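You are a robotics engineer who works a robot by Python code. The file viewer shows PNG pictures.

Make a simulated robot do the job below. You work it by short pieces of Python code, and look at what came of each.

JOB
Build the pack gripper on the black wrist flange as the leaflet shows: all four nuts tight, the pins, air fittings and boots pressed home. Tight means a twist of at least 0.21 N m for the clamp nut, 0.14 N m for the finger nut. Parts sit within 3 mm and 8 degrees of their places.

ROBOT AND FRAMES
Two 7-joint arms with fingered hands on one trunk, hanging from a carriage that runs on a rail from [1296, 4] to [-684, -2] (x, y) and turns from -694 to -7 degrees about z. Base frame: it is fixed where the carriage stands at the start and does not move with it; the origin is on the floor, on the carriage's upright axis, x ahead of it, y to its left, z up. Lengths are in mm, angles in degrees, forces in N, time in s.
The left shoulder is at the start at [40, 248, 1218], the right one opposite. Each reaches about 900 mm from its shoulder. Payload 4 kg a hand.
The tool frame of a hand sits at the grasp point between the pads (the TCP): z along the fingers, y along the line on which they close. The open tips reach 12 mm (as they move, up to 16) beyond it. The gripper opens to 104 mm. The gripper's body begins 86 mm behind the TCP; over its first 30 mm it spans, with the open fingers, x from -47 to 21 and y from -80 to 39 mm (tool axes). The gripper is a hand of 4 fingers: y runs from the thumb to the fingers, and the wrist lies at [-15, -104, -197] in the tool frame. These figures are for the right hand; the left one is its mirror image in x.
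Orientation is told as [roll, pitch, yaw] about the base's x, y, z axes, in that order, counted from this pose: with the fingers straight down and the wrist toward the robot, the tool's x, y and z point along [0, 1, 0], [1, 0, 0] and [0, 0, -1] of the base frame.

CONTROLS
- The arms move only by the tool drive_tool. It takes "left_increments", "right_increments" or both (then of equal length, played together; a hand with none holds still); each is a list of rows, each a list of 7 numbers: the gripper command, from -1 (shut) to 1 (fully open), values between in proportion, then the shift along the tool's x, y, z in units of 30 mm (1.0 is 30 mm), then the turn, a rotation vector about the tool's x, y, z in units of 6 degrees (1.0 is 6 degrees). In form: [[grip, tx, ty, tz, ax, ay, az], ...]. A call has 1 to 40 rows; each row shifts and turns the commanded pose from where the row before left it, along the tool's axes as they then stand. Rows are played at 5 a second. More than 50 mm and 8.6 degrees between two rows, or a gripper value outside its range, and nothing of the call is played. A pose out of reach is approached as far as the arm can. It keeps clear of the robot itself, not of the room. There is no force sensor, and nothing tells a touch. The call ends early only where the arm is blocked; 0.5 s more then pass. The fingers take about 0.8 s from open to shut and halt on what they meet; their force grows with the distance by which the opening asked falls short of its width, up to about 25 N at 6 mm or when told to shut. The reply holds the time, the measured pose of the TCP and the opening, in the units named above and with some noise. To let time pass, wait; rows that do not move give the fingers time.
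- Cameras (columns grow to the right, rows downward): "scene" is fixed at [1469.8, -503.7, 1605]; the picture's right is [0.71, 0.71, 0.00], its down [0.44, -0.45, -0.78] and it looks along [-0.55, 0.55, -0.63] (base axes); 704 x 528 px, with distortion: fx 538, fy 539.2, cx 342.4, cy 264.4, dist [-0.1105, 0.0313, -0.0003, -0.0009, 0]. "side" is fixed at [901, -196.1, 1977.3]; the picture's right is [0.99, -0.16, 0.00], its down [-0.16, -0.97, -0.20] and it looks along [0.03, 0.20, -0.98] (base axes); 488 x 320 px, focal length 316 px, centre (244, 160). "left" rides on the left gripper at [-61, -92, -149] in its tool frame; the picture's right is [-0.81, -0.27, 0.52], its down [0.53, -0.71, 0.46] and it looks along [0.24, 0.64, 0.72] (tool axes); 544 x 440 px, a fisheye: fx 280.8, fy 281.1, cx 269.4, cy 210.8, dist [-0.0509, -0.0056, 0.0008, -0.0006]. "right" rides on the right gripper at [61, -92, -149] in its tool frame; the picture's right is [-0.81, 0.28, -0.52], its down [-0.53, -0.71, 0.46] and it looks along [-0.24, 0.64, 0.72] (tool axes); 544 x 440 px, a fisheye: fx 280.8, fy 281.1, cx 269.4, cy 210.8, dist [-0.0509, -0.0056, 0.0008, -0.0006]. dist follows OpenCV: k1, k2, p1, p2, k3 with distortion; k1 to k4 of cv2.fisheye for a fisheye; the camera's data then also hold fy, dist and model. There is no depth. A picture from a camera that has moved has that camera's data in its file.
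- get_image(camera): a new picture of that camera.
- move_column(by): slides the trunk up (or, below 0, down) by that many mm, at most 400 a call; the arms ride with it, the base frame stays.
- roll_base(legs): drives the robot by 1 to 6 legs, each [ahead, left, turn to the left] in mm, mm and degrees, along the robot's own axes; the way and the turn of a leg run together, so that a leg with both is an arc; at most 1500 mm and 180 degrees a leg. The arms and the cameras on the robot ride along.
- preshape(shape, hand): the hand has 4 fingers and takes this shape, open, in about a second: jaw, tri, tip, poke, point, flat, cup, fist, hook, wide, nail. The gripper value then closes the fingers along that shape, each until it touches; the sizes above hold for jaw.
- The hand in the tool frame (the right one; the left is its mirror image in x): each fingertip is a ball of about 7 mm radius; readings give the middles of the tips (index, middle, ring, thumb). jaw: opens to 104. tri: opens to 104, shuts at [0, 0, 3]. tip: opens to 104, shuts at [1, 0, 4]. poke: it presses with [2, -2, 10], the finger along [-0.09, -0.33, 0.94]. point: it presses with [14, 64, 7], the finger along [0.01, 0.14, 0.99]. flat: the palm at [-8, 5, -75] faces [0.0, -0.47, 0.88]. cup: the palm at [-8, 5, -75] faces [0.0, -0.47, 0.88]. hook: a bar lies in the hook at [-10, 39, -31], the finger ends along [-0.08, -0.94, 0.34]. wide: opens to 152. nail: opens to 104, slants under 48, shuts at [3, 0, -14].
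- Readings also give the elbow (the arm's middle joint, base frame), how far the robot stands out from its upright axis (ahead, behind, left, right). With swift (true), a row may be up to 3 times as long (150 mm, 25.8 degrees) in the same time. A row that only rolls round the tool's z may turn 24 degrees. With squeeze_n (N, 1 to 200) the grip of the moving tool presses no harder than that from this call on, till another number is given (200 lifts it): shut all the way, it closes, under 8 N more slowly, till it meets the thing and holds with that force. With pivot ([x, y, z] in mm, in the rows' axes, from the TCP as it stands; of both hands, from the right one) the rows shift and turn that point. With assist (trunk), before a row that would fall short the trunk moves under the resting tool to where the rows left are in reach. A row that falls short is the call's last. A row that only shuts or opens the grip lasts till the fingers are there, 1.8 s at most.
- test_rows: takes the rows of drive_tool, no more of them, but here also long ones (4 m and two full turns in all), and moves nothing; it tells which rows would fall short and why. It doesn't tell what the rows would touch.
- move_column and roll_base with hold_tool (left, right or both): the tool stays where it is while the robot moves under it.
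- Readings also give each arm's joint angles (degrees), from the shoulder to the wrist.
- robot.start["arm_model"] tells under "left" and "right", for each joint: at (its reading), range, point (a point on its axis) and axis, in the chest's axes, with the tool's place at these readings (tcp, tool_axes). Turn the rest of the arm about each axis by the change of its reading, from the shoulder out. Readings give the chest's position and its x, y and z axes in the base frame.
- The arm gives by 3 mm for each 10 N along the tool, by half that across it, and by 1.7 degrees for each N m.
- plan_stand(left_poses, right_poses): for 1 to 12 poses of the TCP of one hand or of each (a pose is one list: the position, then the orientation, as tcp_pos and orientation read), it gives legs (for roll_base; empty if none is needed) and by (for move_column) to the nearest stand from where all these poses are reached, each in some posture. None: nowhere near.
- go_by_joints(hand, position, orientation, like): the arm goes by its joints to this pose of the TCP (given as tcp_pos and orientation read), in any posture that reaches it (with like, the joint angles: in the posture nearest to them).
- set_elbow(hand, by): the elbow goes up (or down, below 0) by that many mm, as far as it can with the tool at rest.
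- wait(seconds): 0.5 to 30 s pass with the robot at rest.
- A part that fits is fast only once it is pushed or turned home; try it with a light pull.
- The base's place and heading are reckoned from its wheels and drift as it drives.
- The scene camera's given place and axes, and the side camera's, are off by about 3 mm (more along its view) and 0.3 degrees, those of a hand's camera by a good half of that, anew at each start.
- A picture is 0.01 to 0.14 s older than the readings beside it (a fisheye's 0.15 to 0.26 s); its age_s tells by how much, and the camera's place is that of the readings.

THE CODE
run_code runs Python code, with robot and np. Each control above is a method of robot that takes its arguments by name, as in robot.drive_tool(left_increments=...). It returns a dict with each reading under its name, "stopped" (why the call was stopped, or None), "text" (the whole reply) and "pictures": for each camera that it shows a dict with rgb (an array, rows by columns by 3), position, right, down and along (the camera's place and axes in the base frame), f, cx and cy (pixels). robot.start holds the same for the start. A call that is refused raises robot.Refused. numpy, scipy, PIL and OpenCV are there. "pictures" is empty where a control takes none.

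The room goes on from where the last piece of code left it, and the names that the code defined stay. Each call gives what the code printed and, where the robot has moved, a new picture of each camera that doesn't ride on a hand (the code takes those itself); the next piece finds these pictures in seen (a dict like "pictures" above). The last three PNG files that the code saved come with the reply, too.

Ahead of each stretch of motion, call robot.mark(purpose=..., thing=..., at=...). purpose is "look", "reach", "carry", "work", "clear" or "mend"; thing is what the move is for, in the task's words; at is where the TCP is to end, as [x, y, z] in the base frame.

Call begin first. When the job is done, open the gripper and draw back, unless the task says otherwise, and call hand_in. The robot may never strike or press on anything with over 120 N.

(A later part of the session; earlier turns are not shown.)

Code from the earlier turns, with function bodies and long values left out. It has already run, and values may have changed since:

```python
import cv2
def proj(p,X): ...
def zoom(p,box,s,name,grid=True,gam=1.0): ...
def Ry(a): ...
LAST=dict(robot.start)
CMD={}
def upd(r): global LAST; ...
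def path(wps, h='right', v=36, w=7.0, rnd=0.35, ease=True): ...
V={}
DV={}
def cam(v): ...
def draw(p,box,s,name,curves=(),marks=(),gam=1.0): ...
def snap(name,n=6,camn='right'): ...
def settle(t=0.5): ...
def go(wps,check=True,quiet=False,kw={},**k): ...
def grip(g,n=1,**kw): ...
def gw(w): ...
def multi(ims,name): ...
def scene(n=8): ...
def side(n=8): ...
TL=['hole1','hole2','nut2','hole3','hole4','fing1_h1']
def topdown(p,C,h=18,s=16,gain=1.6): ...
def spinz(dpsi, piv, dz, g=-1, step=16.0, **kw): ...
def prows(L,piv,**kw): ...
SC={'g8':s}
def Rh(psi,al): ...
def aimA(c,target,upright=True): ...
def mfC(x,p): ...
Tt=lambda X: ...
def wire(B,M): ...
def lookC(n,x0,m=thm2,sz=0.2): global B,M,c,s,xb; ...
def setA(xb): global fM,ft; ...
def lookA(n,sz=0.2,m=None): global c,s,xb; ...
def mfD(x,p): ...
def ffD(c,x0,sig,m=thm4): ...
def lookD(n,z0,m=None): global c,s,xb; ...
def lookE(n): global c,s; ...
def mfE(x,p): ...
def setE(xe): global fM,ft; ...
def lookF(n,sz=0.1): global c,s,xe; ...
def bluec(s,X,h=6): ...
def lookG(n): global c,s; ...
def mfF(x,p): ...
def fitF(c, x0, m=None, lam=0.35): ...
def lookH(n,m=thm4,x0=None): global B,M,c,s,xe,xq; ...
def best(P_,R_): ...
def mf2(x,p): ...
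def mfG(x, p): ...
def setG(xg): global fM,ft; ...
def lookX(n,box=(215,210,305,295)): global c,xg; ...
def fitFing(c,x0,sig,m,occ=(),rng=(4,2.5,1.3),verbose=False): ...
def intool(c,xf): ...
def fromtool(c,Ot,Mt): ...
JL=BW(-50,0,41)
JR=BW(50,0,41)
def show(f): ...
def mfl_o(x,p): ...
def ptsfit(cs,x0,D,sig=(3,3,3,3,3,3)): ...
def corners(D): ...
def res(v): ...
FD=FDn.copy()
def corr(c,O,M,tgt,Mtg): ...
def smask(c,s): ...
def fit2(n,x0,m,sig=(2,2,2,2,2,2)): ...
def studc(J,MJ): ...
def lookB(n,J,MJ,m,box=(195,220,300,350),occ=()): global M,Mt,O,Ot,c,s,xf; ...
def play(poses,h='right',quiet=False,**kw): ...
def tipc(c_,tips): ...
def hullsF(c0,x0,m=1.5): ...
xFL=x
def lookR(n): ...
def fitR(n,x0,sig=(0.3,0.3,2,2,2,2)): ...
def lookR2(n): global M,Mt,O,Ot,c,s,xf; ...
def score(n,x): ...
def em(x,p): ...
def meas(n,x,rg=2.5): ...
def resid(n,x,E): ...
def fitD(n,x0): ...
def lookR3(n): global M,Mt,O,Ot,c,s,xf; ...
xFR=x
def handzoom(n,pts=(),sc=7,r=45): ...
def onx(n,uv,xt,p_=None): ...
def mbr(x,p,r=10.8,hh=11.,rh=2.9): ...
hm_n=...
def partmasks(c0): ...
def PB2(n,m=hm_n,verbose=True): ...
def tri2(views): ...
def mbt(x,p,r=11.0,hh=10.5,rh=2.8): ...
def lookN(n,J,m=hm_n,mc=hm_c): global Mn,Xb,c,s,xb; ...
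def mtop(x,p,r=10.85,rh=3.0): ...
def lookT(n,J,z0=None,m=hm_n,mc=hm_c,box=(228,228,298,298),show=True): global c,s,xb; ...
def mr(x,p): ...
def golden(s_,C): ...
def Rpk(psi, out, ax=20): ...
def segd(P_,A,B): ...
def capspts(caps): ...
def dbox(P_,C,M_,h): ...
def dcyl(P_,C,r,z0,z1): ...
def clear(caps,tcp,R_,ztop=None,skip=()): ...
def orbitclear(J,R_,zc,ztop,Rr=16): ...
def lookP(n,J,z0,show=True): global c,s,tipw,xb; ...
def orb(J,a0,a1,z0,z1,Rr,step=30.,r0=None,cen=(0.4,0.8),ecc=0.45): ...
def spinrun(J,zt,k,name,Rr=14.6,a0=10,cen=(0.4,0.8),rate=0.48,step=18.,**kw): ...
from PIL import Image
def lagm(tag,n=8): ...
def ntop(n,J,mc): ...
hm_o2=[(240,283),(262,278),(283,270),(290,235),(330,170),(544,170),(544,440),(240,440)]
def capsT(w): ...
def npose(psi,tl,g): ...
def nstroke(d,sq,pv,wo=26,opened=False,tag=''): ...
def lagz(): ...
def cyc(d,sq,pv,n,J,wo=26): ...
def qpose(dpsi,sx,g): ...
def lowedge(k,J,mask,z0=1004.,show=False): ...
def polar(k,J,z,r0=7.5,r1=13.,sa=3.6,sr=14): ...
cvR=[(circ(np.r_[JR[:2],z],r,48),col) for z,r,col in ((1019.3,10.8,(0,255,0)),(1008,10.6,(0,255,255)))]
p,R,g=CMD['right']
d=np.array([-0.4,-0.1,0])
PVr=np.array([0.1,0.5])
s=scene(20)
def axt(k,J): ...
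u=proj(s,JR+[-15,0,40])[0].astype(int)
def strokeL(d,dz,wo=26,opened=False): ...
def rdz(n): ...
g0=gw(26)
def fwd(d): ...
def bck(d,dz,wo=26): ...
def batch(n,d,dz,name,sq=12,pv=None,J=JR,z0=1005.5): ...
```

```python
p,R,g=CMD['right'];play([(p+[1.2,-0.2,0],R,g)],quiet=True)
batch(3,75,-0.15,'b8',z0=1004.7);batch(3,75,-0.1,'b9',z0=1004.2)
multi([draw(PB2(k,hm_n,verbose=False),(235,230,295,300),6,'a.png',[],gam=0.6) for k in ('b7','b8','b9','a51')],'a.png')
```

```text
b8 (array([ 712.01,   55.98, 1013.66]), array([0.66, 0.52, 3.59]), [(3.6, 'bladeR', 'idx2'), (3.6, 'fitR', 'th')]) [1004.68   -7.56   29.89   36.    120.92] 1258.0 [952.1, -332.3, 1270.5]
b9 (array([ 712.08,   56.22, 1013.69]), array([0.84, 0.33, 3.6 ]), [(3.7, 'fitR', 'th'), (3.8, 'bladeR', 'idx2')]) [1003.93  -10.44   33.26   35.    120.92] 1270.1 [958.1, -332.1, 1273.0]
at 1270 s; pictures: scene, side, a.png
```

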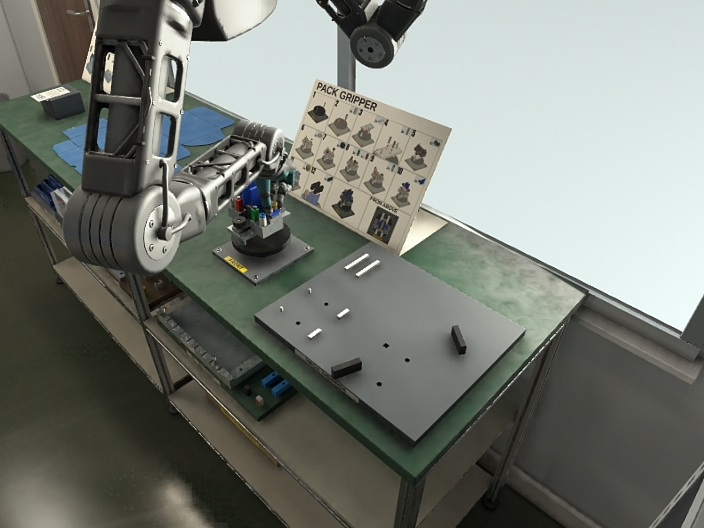

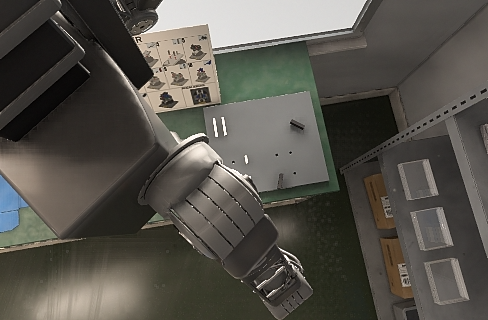

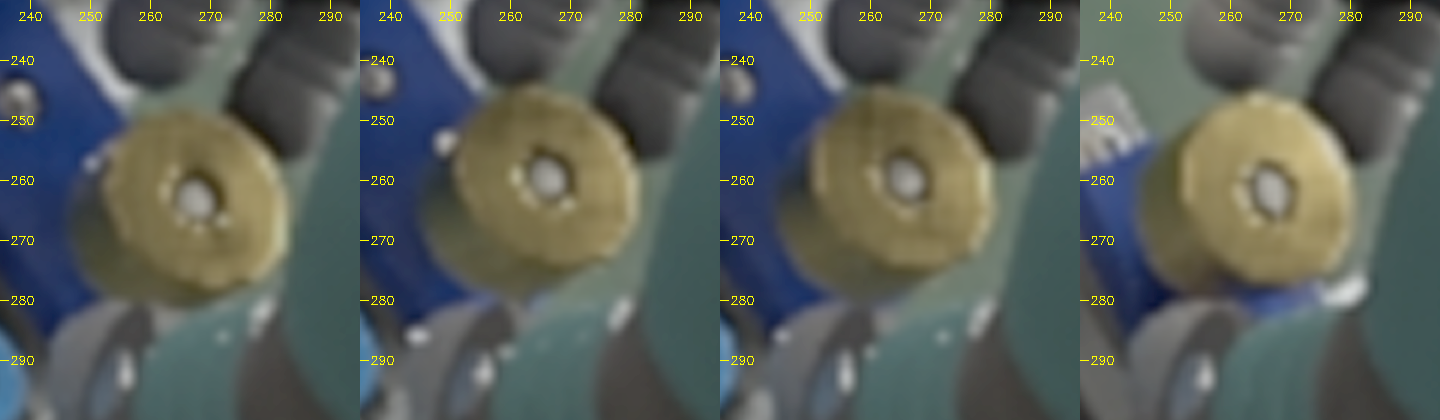

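```python
def one(d,sq,name,J=JR,pv=None,dz=0):
    pv=PVr if pv is None else pv
    prows(fwd(d),pv,squeeze_n=sq);lagm(name+' turned',1);snap(name+'t',3)
    grip(gw(26),1);lagm('    open',1)
    prows(bck(d,dz)[1:],pv);settle(0.5);snap(name,8);print('   ',axt(name,J)[:2],np.round(lowedge(name,J,hm_o2,1003.8),2))
one(75,14,'b10');one(75,14,'b11');one(75,14,'b12')
Image.fromarray(np.vstack([polar(k,JR,z) for k,z in (('b5',1017.3),('b6',1016.8),('b7',1016.3),('b8',1015.8),('b9',1015.3),('b10',1015.1),('b11',1015),('b12',1015))])).save('a.png')
```

```text
b10 turned lag [-0.08 -0.12 -0.25] sd [0. 0. 0.] pos [ 1.01  2.35 -1.47] tips [[8.4, 14.1, 3.5], [-9.0, 12.2, 3.6], [-3.3, -12.9, 1.8]] w 14.6
    open lag [0.1  0.05 0.16] sd [0. 0. 0.] pos [ 2.01  2.24 -2.28] tips [[9.3, 19.6, 3.8], [-9.3, 20.0, 4.0], [-1.0, -21.2, 2.8]] w 24.0
    (array([ 711.26,   55.84, 1013.56]), array([-0.06,  0.26,  3.52])) [1004.23   -9.82   28.24   33.    120.49]
b11 turned lag [ 0.01 -0.09  0.07] sd [0. 0. 0.] pos [ 2.6   2.23 -1.6 ] tips [[9.7, 10.0, 4.5], [-9.3, 14.0, 2.5], [-5.0, -14.0, 1.8]] w 11.5
    open lag [ 0.   -0.14  0.19] sd [0. 0. 0.] pos [ 2.19  2.3  -1.88] tips [[8.6, 19.7, 4.4], [-8.9, 20.5, 4.8], [-0.2, -20.9, 3.2]] w 26.7
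    (array([ 711.63,   56.97, 1013.85]), array([ 0.83, -0.53,  3.56])) [1003.81   -7.29   36.7    32.    120.7 ]
b12 turned lag [-0.12 -0.29  0.37] sd [0. 0. 0.] pos [-3.16  2.38 -0.93] tips [[9.3, 13.8, 3.9], [-9.9, 4.0, 0.4], [-7.5, -8.8, 0.5]] w 8.4
    open lag [-0.04 -0.05  0.25] sd [0. 0. 0.] pos [ 0.83  1.7  -1.4 ] tips [[8.3, 20.4, 3.9], [-9.2, 20.0, 4.6], [0.9, -22.3, 2.7]] w 26.5
    (array([ 712.03,   56.77, 1013.66]), array([ 1.09, -0.15,  3.59])) [1003.76  -12.12   35.97   34.    120.63]
at 1286 s; pictures: scene, side, a.png
```

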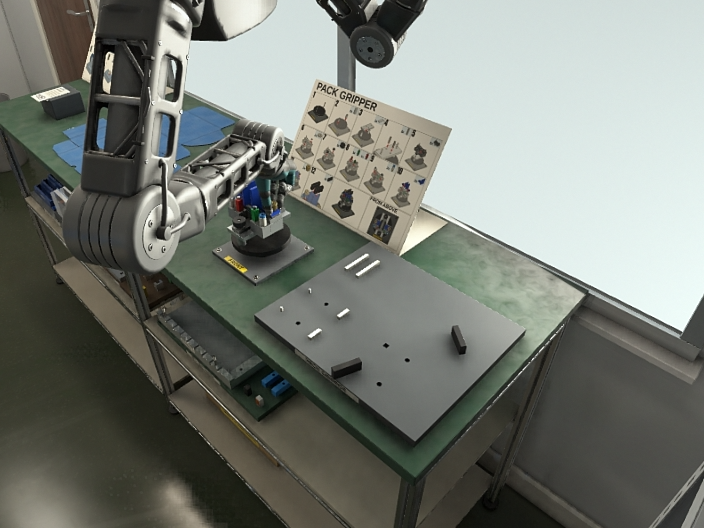

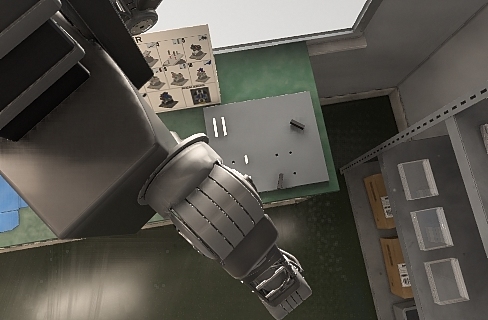

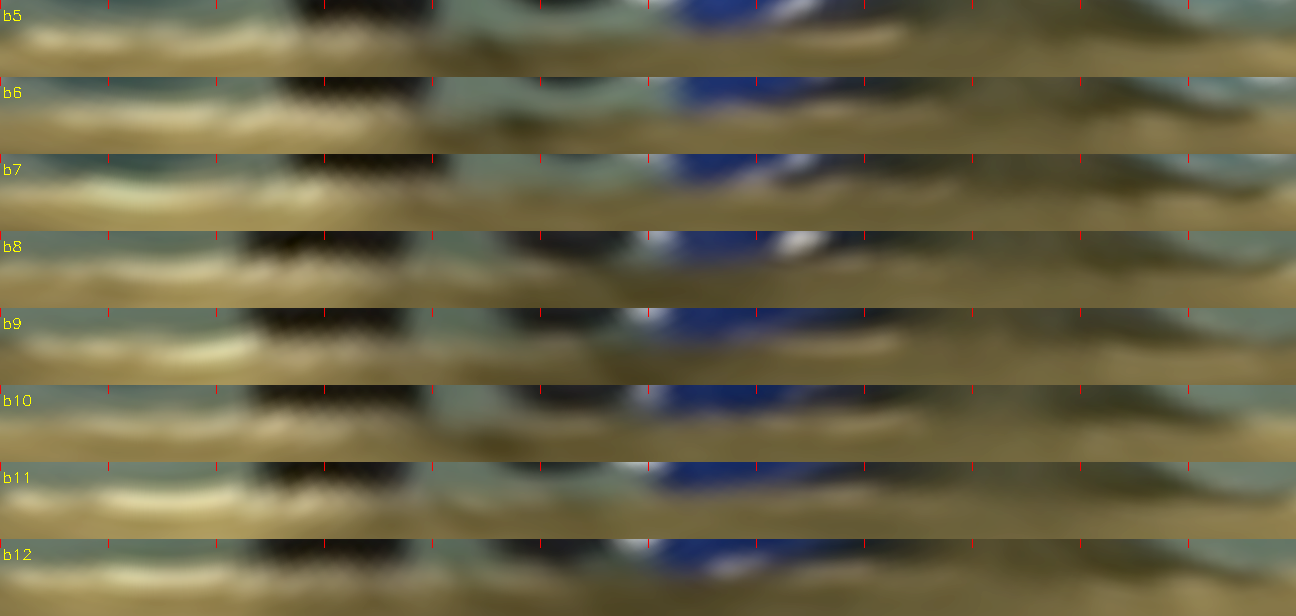

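```python
p,R,g=CMD['right']
pv=np.array([PVr[0],PVr[1],0.]);Nq=p+R@pv
play([qpose(-3,0.5,g0),qpose(-6,0.9,g0),qpose(-6,0.9,-1),qpose(-6,0.9,-1)],quiet=True,squeeze_n=22);lagm('gripped',1)
PVr2=PVr-[0.9,0]
snap('b13',3);print(axt('b13',JR))
spinz(-22,PVr2,0,g=-1,step=7.);lagm('turned',1)
snap('b14',3)
grip(gw(25),1);lagm('open',1)
prows([(g0,0,7),(g0,0,14),(g0,0,7)],PVr2);settle(0.5);snap('b15',8);print(axt('b15',JR),np.round(lowedge('b15',JR,hm_o2,1003.8),2))
multi([draw(PB2(k,hm_n,verbose=False),(235,225,295,305),7,'a.png',[],gam=0.6) for k in ('b13','b14','b15')],'a.png')
Image.fromarray(np.vstack([polar(k,JR,1015) for k in ('b11','b12','b15')])).save('b.png')
```

```text
gripped lag [-0.04  0.03  0.15] sd [0. 0. 0.] pos [-3.54  2.16 -0.61] tips [[9.5, 13.1, 4.3], [-9.1, 12.5, 3.7], [0.4, -13.6, 1.8]] w 12.4
(array([ 711.26,   56.49, 1013.26]), array([ 0.25, -0.35,  3.52]), [(2.1, 'fitR', 'th'), (4.9, 'footR', 'idx')])
turned lag [0.11 0.03 0.25] sd [0. 0. 0.] pos [-0.14  2.01 -0.67] tips [[10.2, 11.2, 4.0], [-8.6, 13.4, 4.2], [-4.8, -12.6, 2.1]] w 10.6
open lag [ 0.09 -0.17  0.35] sd [0. 0. 0.] pos [-2.08  2.19 -2.84] tips [[8.6, 19.6, 4.4], [-8.3, 20.4, 3.7], [-1.8, -19.8, 2.5]] w 26.6
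(array([ 711.33,   55.98, 1013.29]), array([0.07, 0.16, 3.53]), [(2.9, 'fitR', 'th'), (3.3, 'bladeR', 'idx2')]) [1004.05   -6.55   28.03   33.    120.55]
at 1293 s; pictures: scene, side, a.png, b.png
```

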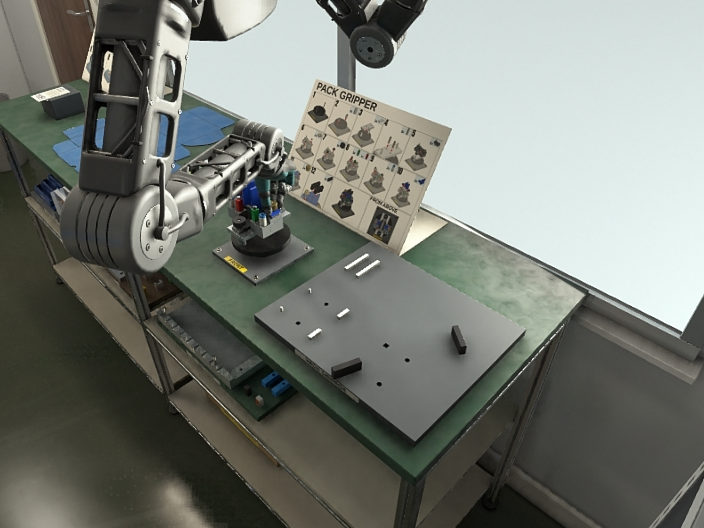

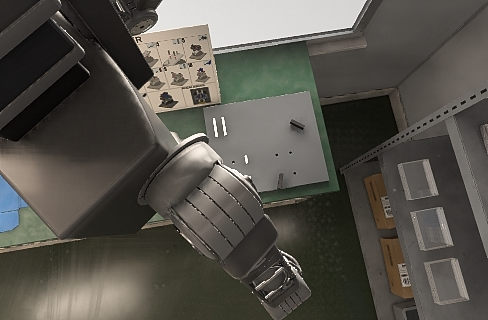

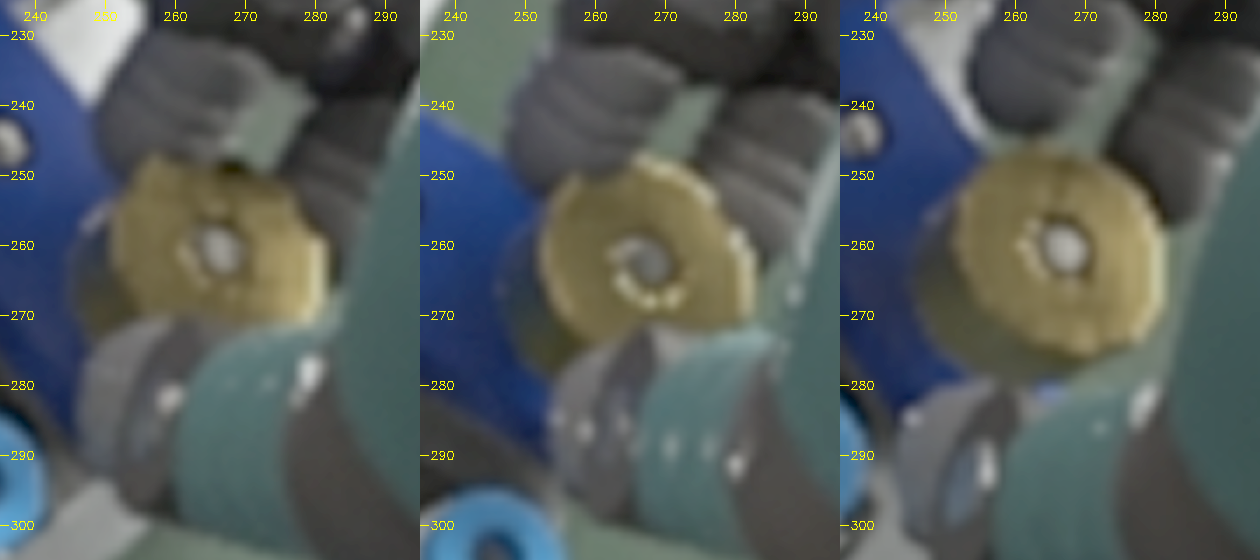

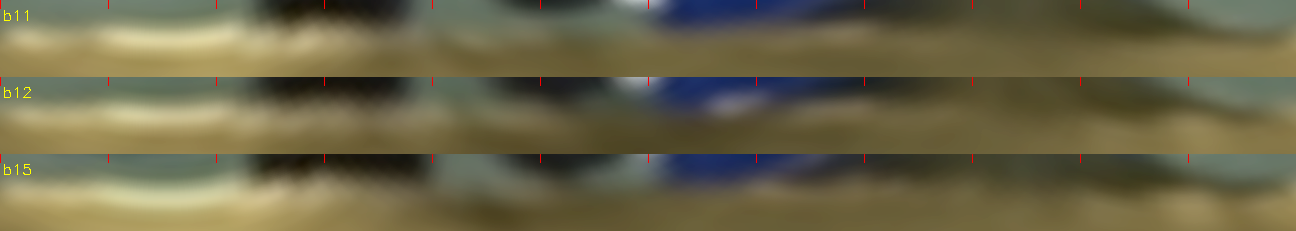

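```python
def rimprof(k,J,z,r0=9.6,r1=10.5):
    cc=PB2(k,hm_n,verbose=False);th=np.radians(np.arange(0,360,0.5));rr=np.linspace(r0,r1,5)
    X=np.stack([J[0]+rr[:,None]*np.cos(th),J[1]+rr[:,None]*np.sin(th),np.full((len(rr),len(th)),z)],-1)
    u=proj(cc,X.reshape(-1,3)).astype(np.float32).reshape(len(rr),len(th),2)
    im=cv2.remap(cc['rgb'].astype(np.float32),np.ascontiguousarray(u[...,0]),np.ascontiguousarray(u[...,1]),cv2.INTER_CUBIC);return im[...,0].max(0)
def plotp(D,name,lo=60,hi=230,H=700):
    im=np.full((H,1440,3),255,np.uint8);cols=[(255,0,0),(0,150,0),(0,0,255),(200,120,0),(150,0,150),(0,160,160),(0,0,0),(120,120,120)]
    for a in range(0,360,10): cv2.line(im,(a*4,0),(a*4,H),(225,225,225) if a%30 else (170,170,170),1)
    for a in range(0,360,30): cv2.putText(im,str(a),(a*4+2,H-4),0,0.45,(0,0,0),1)
    for i,(k,v) in enumerate(D.items()):
        P_=np.c_[np.arange(len(v))*2,H-(v-lo)/(hi-lo)*H].astype(np.int32);cv2.polylines(im,[P_],False,cols[i%8],1,cv2.LINE_AA);cv2.putText(im,k,(1300,20+18*i),0,0.55,cols[i%8],1)
    Image.fromarray(im).save(name)
plotp({k:rimprof(k,JR,1015) for k in ('b9','b10','b11','b12','b15')},'a.png',50,200)
plotp({k:rimprof(k,JL,1015) for k in ('a55','a57','a60')},'b.png',50,230)
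multi([topdown(PB2(k,hm_n,verbose=False),np.r_[JR[:2],1015],gain=1.4,s=11,h=13) for k in ('b9','b10','b11','b12','b15')],'c.png')
```

```text
at 1293 s; pictures: a.png, b.png, c.png
```

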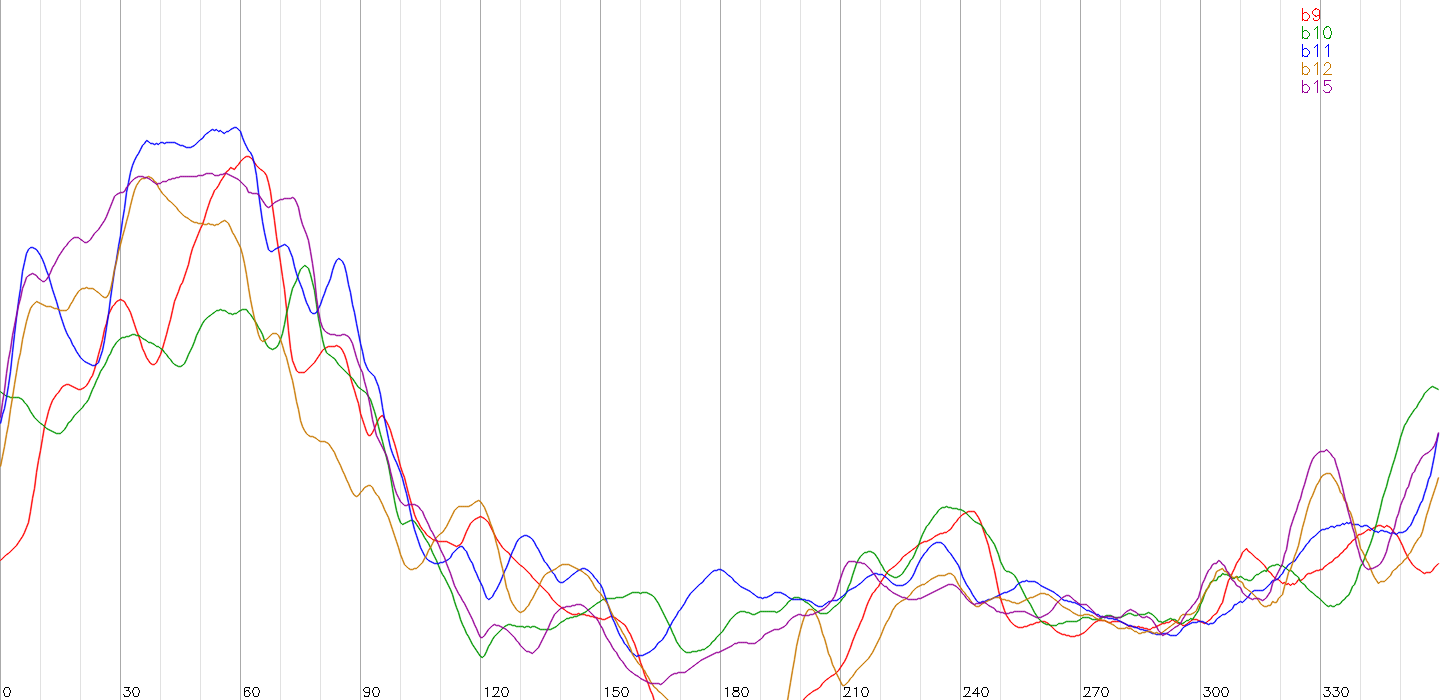

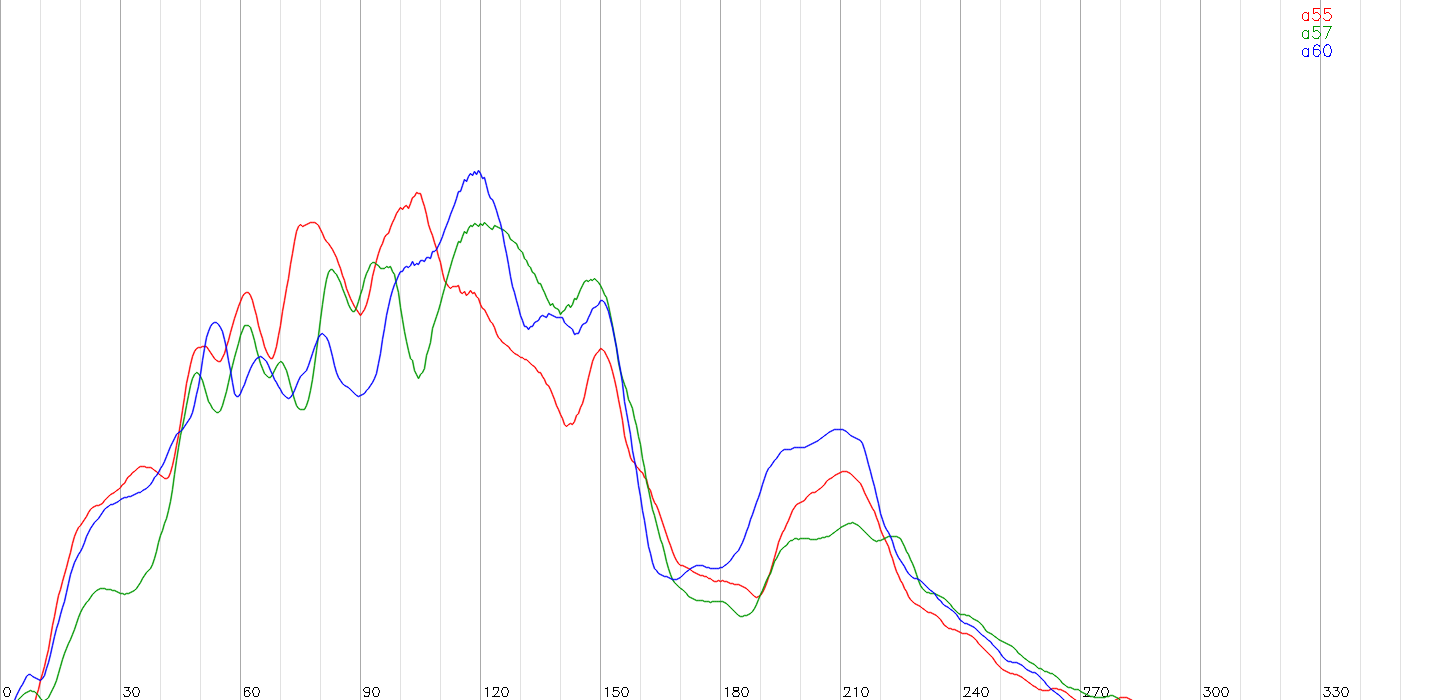

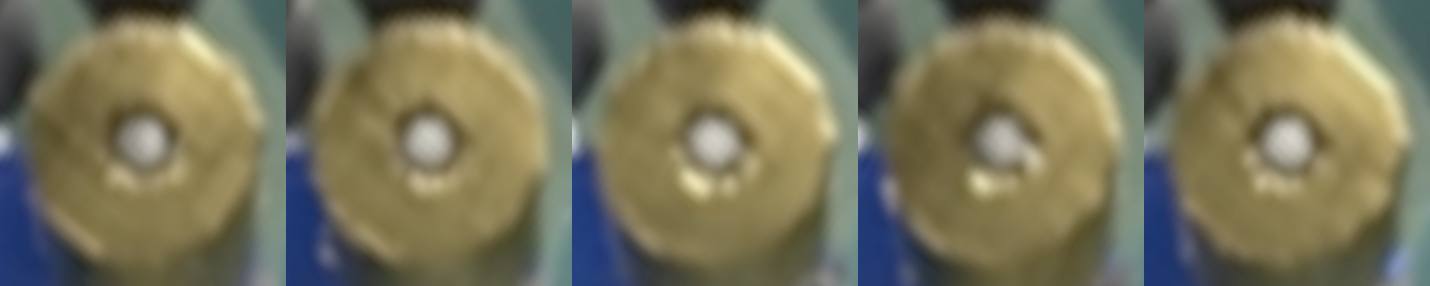

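```python
prows([(-1,0,0),(-1,0,0),(-1,0,-9),(-1,0,-16),(-1,0,-9)],PVr2,squeeze_n=200);lagm('turned',1)
snap('b16',2)
grip(gw(25),1);lagm('open',1)
prows([(g0,0,9),(g0,0,16),(g0,0,9)],PVr2);settle(0.5);snap('b17',10);print(axt('b17',JR),np.round(lowedge('b17',JR,hm_o2,1003.8),2))
plotp({k:rimprof(k,JR,1015) for k in ('b12','b15','b17')},'a.png',50,200)
multi([topdown(PB2(k,hm_n,verbose=False),np.r_[JR[:2],1015],gain=1.4,s=13,h=13) for k in ('b12','b15','b17','b16')],'c.png')
```

```text
turned lag [ 0.09  0.41 -0.07] sd [0. 0. 0.] pos [ 2.37  1.55 -2.9 ] tips [[9.0, 11.2, 3.1], [-9.5, 14.5, 3.7], [-6.6, -13.0, 1.3]] w 12.0
open lag [0.01 0.12 0.47] sd [0. 0. 0.] pos [-1.94  2.93 -2.68] tips [[9.5, 19.5, 3.5], [-9.3, 18.8, 4.5], [-1.3, -20.2, 3.5]] w 26.6
(array([ 710.59,   56.11, 1013.58]), array([-0.5 , -0.34,  3.46]), [(2.7, 'bladeR', 'idx2'), (2.9, 'fitR', 'th')]) [1003.92  -14.18   25.71   30.    120.73]
at 1298 s; pictures: scene, side, a.png, c.png
```

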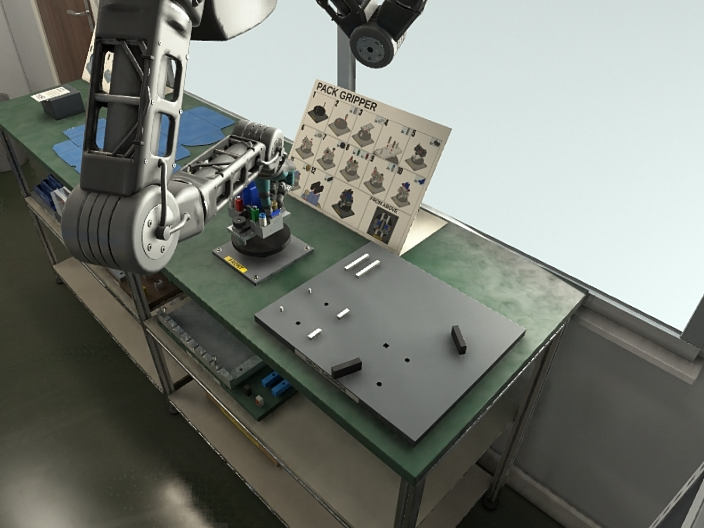

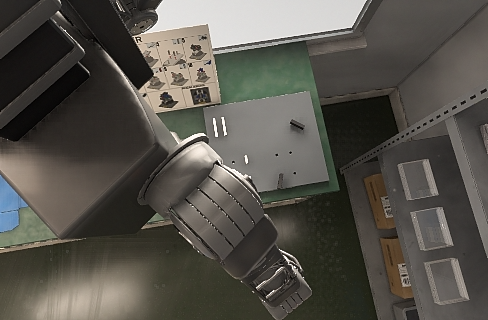

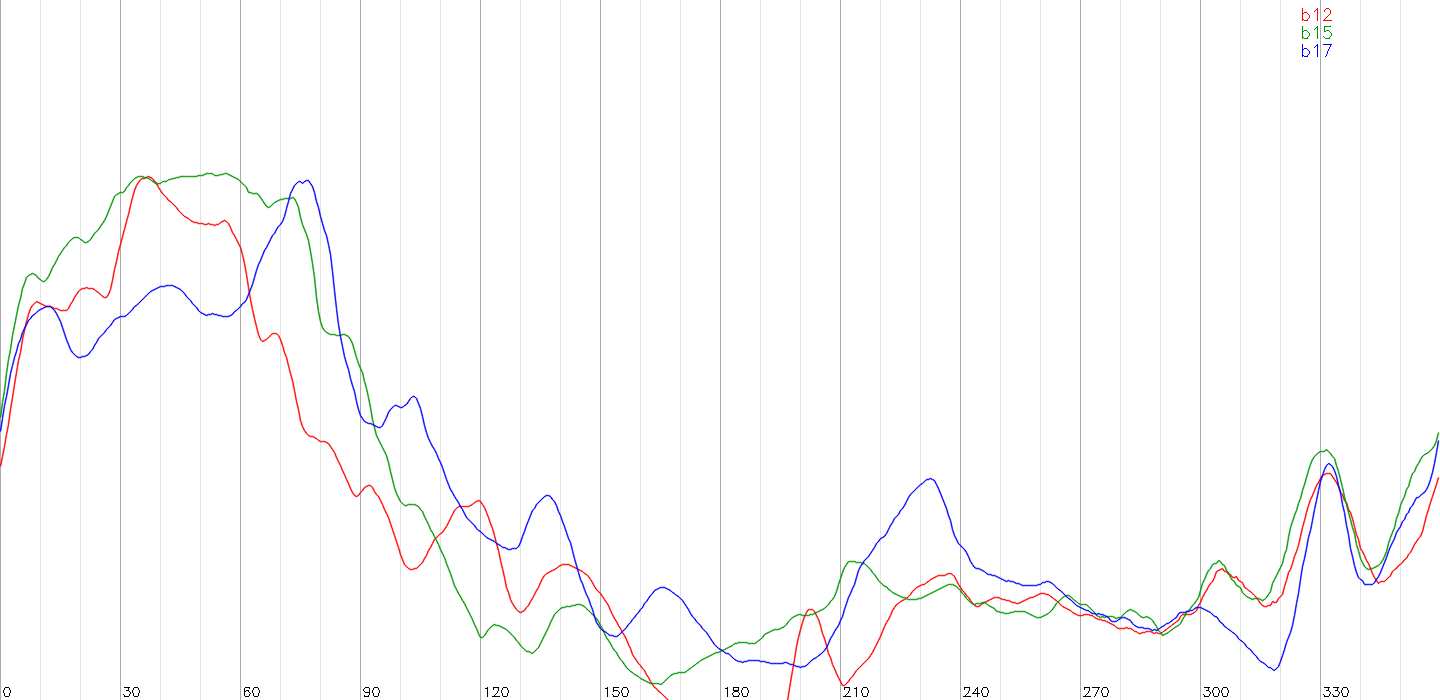

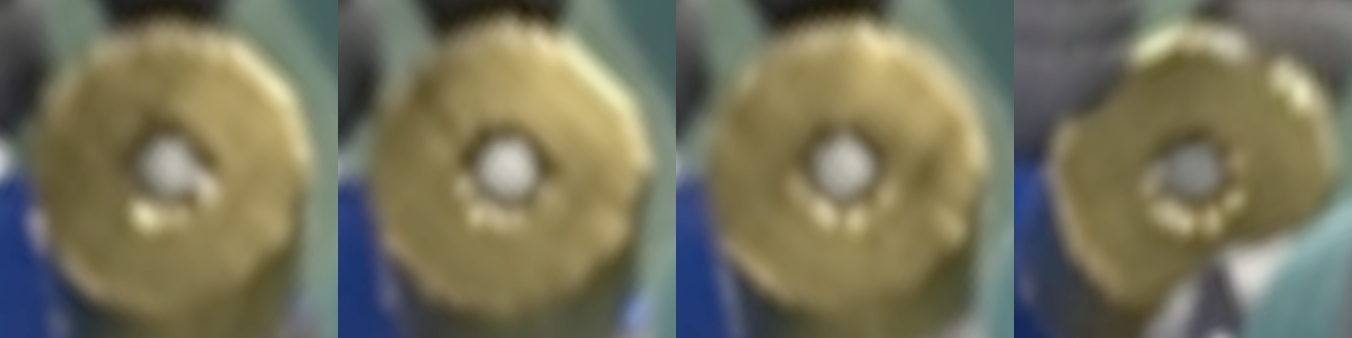

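```python
p,R,g=CMD['right']
pl,Rl=V['a51']['cmd'];hov=pl+[0,0,13]
off=np.array([0.3,2.4,0.8])
wp=[(p+[0.5,0,14],R,gw(26)),(p+[0,0,38],R,gw(26)),(p+[-16,0,48],Ry(3)@Rh(121,0),gw(26)),(hov+[14,0,35],Ry(-2)@Rh(124,0),gw(26)),(hov+[0,0,25],Rl,gw(26)),(hov,Rl,gw(26))]
ps=path(wp,v=16,w=6)
print(len(ps),[min(v[0] for k,v in clear(capsT(27),q[0]+off,q[1],1015.5).items() if k!='nutR' or i>0) for i,q in enumerate(ps)])
robot.mark(purpose='reach',thing='brass finger nut (left)',at=[610.5,56,1013.5])
go(wp,v=16,w=6,quiet=True,kw=dict(squeeze_n=200));settle(0.7)
snap('b18',8);c=PB2('b18',hm_n)
tL=np.r_[JL[:2],1013.3-3.5]-c['R']@np.array([-0.2,-0.5,3.5]);print(c['tcp']-tL)
print(np.round(lowedge('b18',JL,hm_o2,1004.),2))
```

```text
12 [3.3, 6.2, 9.4, 8.1, 8.9, 9.2, 9.1, 10.9, 12.6, 14.5, 10.0, 5.8]
b18 dv [-0.16  0.92 -0.2  -0.    0.13 -0.04] sd [0.15 0.15 0.29] edges 246 0.19 pts {} tcp [ 611.97   55.69 1028.03] rpy [ -2.95   2.6  125.82]
[ 1.79  0.47 14.77]
[1004.5    -2.11   47.2    40.    125.82]
at 1302 s; pictures: scene, side
```

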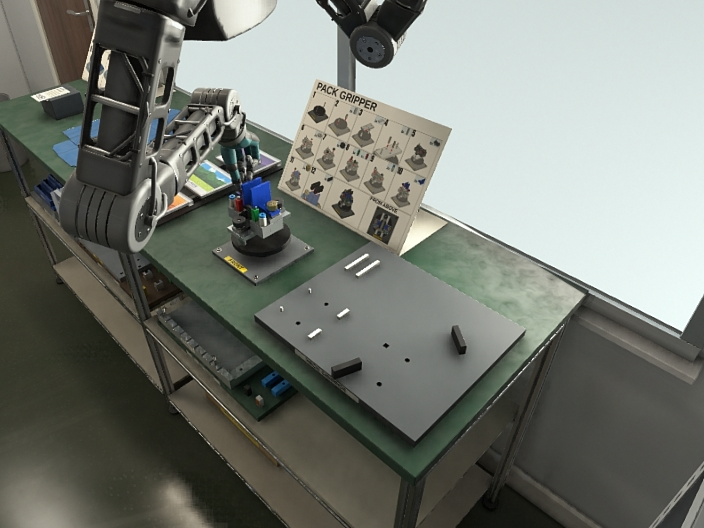

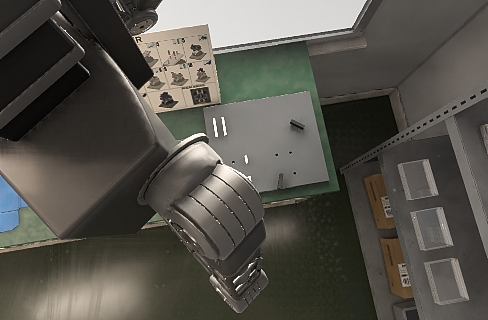

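```python
p,R,g=CMD['right'];d=np.array([-1.5,-0.3,0])
play([(p+d*0.7+[0,0,-4],R,gw(26)),(p+d+[0,0,-9],R,gw(26)),(p+d+[0,0,-12.4],R,gw(26)),(p+d+[0,0,-14.2],R,gw(26))],quiet=True);settle(0.5)
snap('b19',10);print(axt('b19',JL),np.round(lowedge('b19',JL,hm_o2,1004.),2));lagm('open',1)
```

```text
(array([ 609.46,   55.59, 1013.77]), array([-0.56, -1.22,  3.59]), [(5.0, 'sensL', 'th'), (5.3, 'footL', 'idx')]) [1004.52   -6.31   40.25   37.    125.77]
open lag [0.33 0.18 0.15] sd [0. 0. 0.] pos [-2.69  1.98 -1.1 ] tips [[9.5, 19.5, 3.5], [-9.0, 20.0, 3.4], [-2.1, -19.5, 3.0]] w 27.2
at 1303 s; pictures: scene, side
```

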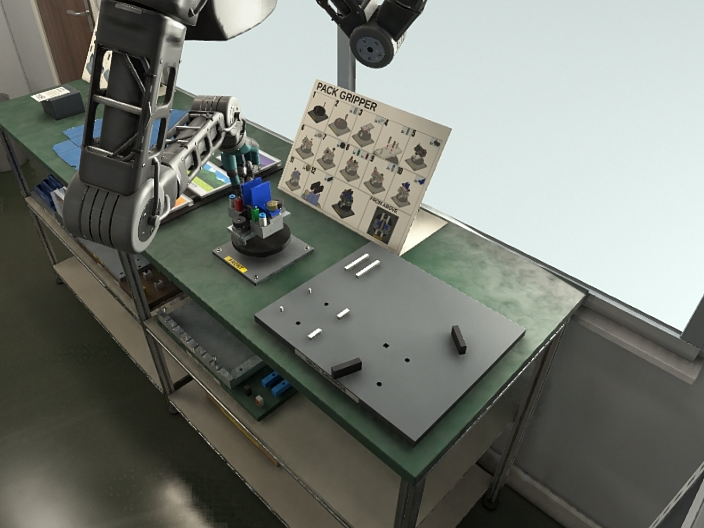

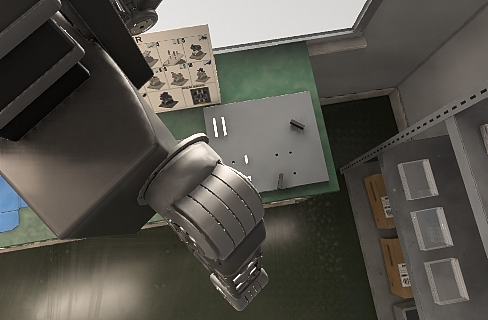

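```python
robot.mark(purpose='work',thing='brass finger nut (left)',at=[611,56,1013.5])
PVl=np.array([0.,0.4])
prows([(-1,0,0),(-1,0,0),(-1,0,-9),(-1,0,-16),(-1,0,-9)],PVl,squeeze_n=200);lagm('turned',1)
snap('b20',2)
grip(gw(25),1);lagm('open',1);settle(0.5);snap('b21',10);print(axt('b21',JL),np.round(lowedge('b21',JL,hm_o2,1003.8),2))
plotp({k:rimprof(k,JL,1015) for k in ('a57','a60','b21')},'a.png',50,230)
multi([topdown(PB2(k,hm_n,verbose=False),np.r_[JL[:2],1015],gain=1.4,s=13,h=13) for k in ('a57','a60','b21','b20')],'c.png')
```

```text
turned lag [ 0.24 -0.09  0.1 ] sd [0. 0. 0.] pos [-2.01  1.45 -0.94] tips [[10.6, 12.3, 2.8], [-10.8, 7.8, 1.9], [-5.5, -13.0, 0.2]] w 12.1
open lag [0.17 0.04 0.05] sd [0. 0. 0.] pos [-0.92  1.4  -1.65] tips [[9.5, 19.6, 3.1], [-9.0, 19.4, 4.8], [-1.2, -21.0, 2.9]] w 25.5
(array([ 610.18,   56.39, 1013.65]), array([-0.4 , -1.48,  3.54]), [(2.0, 'fitL', 'th'), (4.3, 'bladeL', 'ring')]) [1003.9   -12.35   54.18   36.     91.92]
at 1307 s; pictures: scene, side, a.png, c.png
```

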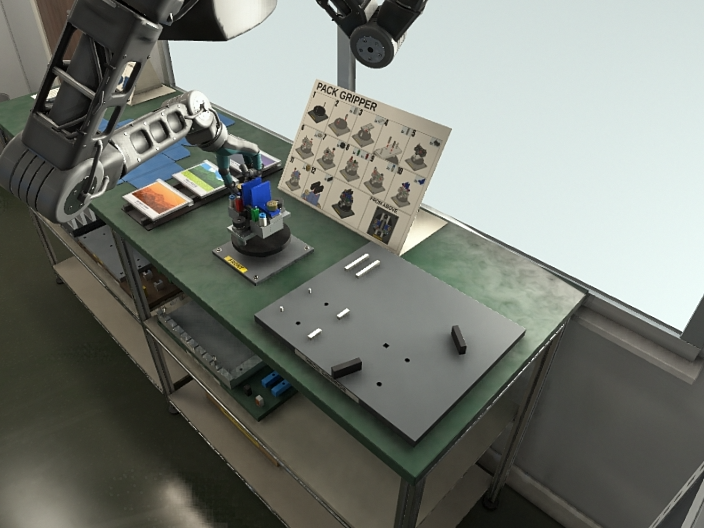

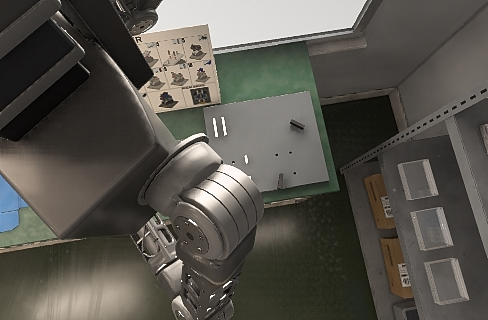

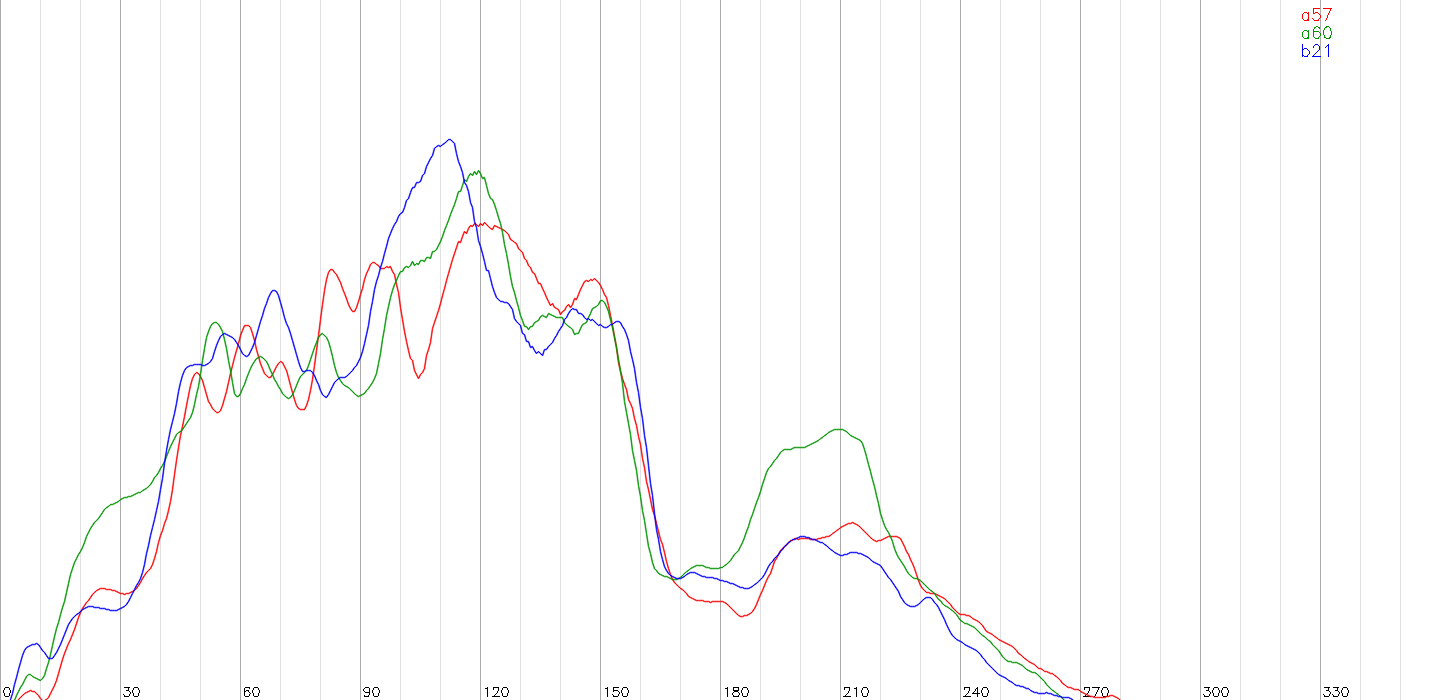

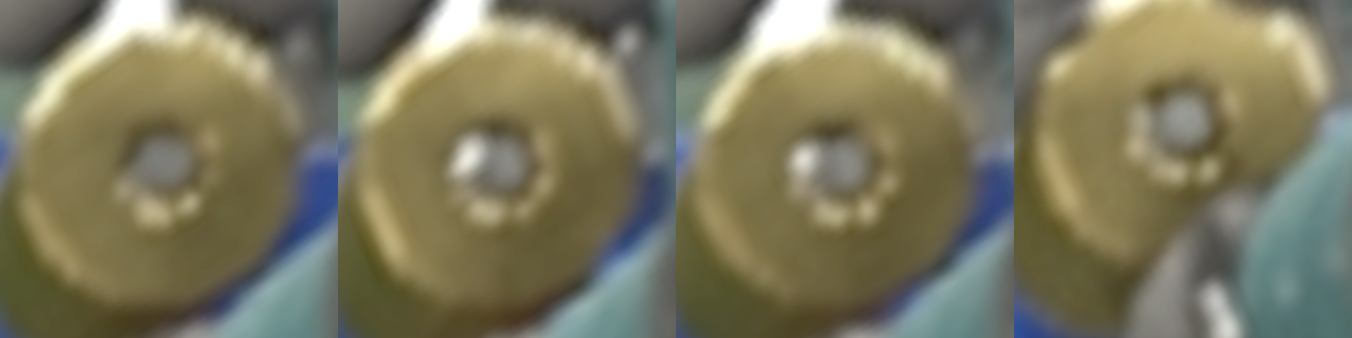

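```python
s=scene(40);SC['b21']=s;sd=side()
B1=np.array([1065,-68,889.]);B2=np.array([1143,125,889.])
ims=[]
for B in (B1,B2):
    u=proj(s,B)[0].astype(int);ims.append(draw(s,(u[0]-24,u[1]-22,u[0]+24,u[1]+22),15,'a.png',[],gam=0.5))
multi(ims,'a.png')
L=[]
for k,v in V.items():
    if v.get('stand')!=2 or 'position' not in v: continue
    for nm,B in (('B1',B1),('B2',B2)):
        try:
            d=B-v['position']
            if d@v['along']/np.linalg.norm(d)>0.6:
                u=proj(v,B)[0]
                if 20<u[0]<520 and 20<u[1]<420: L.append((nm,int(np.linalg.norm(d)),k,u.round().tolist(),int(np.degrees(np.arctan2(-d[1],-d[0]))),int(np.degrees(np.arcsin(-d[2]/np.linalg.norm(d))))))
        except Exception as e: pass
for nm in ('B1','B2'): print(sorted([q for q in L if q[0]==nm])[:28])
```

```text
[('B1', 226, 'u3', [78.0, 136.0], 52, 39), ('B1', 239, 'u2', [79.0, 146.0], 52, 41), ('B1', 247, 'z22', [158.0, 139.0], 31, 46), ('B1', 249, 'z21', [160.0, 139.0], 31, 46), ('B1', 263, 'z23', [153.0, 156.0], 31, 50), ('B1', 267, 'z20', [153.0, 156.0], 31, 50), ('B1', 271, 'u0', [125.0, 405.0], 142, 77), ('B1', 302, 'u1', [90.0, 197.0], 55, 50), ('B1', 312, 'x3', [297.0, 69.0], 177, 20), ('B1', 316, 't0', [80.0, 363.0], 126, 82), ('B1', 316, 'x2', [294.0, 71.0], 177, 21), ('B1', 327, 'x1', [280.0, 87.0], 178, 25), ('B1', 378, 'x4', [386.0, 297.0], -177, 33), ('B1', 380, 'z1', [425.0, 335.0], 99, 26), ('B1', 380, 'z2', [425.0, 335.0], 99, 26), ('B1', 389, 'z3', [411.0, 338.0], 99, 29), ('B1', 389, 'z4', [411.0, 338.0], 99, 29), ('B1', 394, 'z0', [404.0, 340.0], 99, 31), ('B1', 410, 'y5', [433.0, 354.0], 87, 25), ('B1', 410, 'y6', [433.0, 354.0], 87, 25), ('B1', 420, 'y4', [428.0, 355.0], 88, 25), ('B1', 475, 'y2', [455.0, 343.0], 88, 19), ('B1', 485, 'y3', [440.0, 349.0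], 88, 22), ('B1', 487, 'y1', [438.0, 348.0], 89, 23), ('B1', 536, 'b12t', [417.0, 289.0], 167, 31), ('B1', 536, 'x14', [401.0, 280.0], 170, 29), ('B1', 537, 'a9', [408.0, 329.0], 169, 30), ('B1', 537, 'b3', [420.0, 308.0], 168, 32)]
[('B2', 156, 'u3', [286.0, 359.0], -61, 66), ('B2', 168, 'u2', [271.0, 357.0], -56, 68), ('B2', 218, 'z22', [283.0, 363.0], -57, 55), ('B2', 219, 'z21', [285.0, 361.0], -57, 55), ('B2', 237, 'z23', [268.0, 365.0], -58, 58), ('B2', 239, 'u1', [223.0, 367.0], -48, 78), ('B2', 240, 'z20', [268.0, 362.0], -57, 59), ('B2', 257, 'y5', [332.0, 295.0], 109, 43), ('B2', 257, 'y6', [332.0, 295.0], 109, 43), ('B2', 258, 'z1', [315.0, 237.0], 132, 41), ('B2', 258, 'z2', [314.0, 237.0], 132, 41), ('B2', 268, 'y4', [325.0, 305.0], 109, 42), ('B2', 272, 'z3', [301.0, 244.0], 133, 44), ('B2', 272, 'z4', [301.0, 244.0], 133, 44), ('B2', 280, 'z0', [293.0, 248.0], 133, 46), ('B2', 308, 'y2', [383.0, 299.0], 104, 31), ('B2', 323, 'y3', [364.0, 308.0], 105, 35), ('B2', 326, 'y1', [360.0, 306.0], 105, 35), ('B2', 332, 'u0', [314.0, 367.0], -128, 52), ('B2', 492, 'x4', [378.0, 182.0], -152, 24), ('B2', 574, 'b14', [442.0, 358.0], -161, 28), ('B2', 583, 'b16', [443.0, 337.0], -162, 28), ('B2', 601, 'b12t', [395.0, 192.0], -169, 27), ('B2', 604, 'b10t', [397.0, 195.0], -170, 27), ('B2', 604, 'b3', [404.0, 211.0], -168, 28), ('B2', 605, 'b11t', [397.0, 194.0], -170, 27), ('B2', 606, 'b2', [405.0, 211.0], -169, 28), ('B2', 610, 'a10', [397.0, 234.0], -168, 26)]
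at 1307 s; pictures: a.png
```

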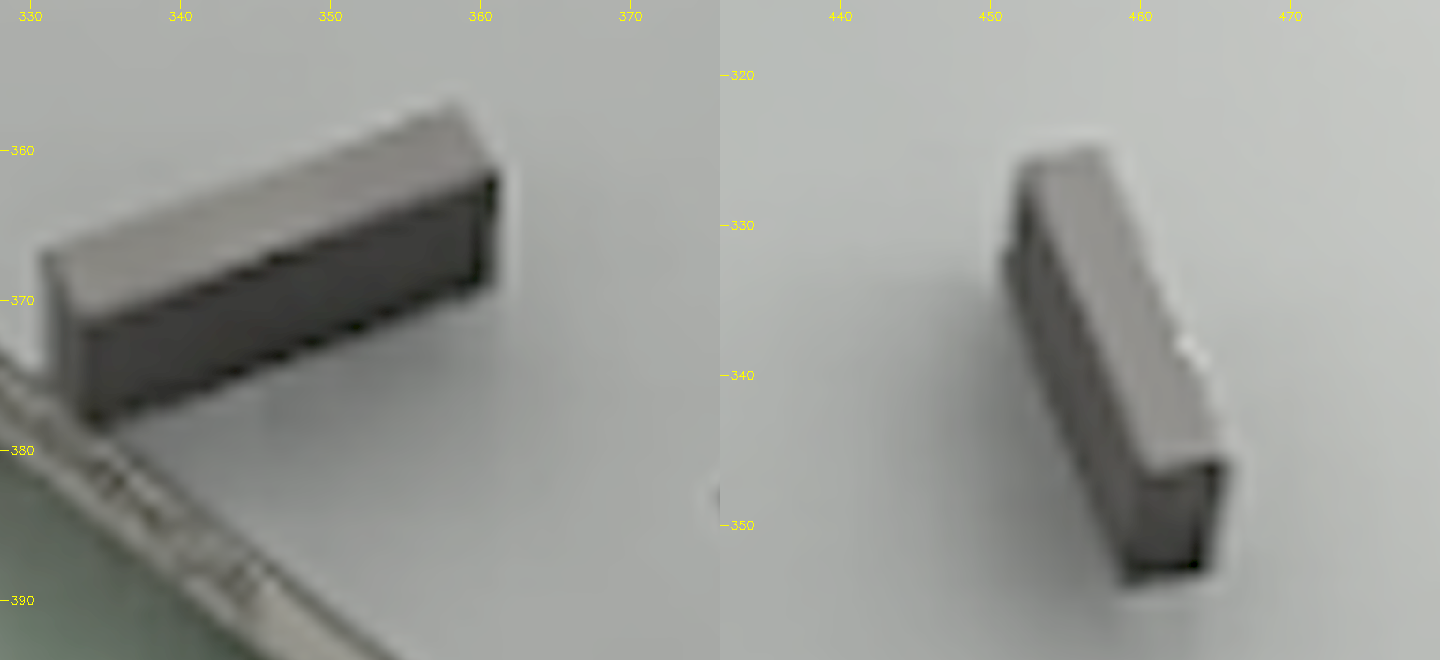

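```python
print(FD,xFL,xFR,TL)
print([k for k in ('u3','u2','z22','z21','z23','u0','u1','t0','y5','y4','z1','z3','z0','x3','x1') if k in DV])
ims=[]
for k,B in (('u3',B1),('z22',B1),('u0',B1),('x3',B1),('y5',B2),('z1',B2),('u0',B2),('u1',B2)):
    cc=cam(k) if k in DV else V[k];u=proj(cc,B)[0].astype(int);ims.append(zoom(cc,(u[0]-40,u[1]-40,u[0]+40,u[1]+40),4.4,'a.png',gam=0.55))
Image.fromarray(np.vstack([np.hstack(ims[:4]),np.hstack(ims[4:])])).save('a.png')
```

```text
[11.14 34.06 11.96  6.09  6.1  23.6  49.08  2.96  2.93 22.  ] [610.88  54.86 993.2   -0.57  -0.56   0.33] [710.13  56.06 993.18   1.01   0.03 178.25] ['hole1', 'hole2', 'hole3', 'hole4']
['u3', 'u2', 'u0', 'u1', 't0', 'y4', 'x3', 'x1']
at 1307 s; pictures: a.png
```

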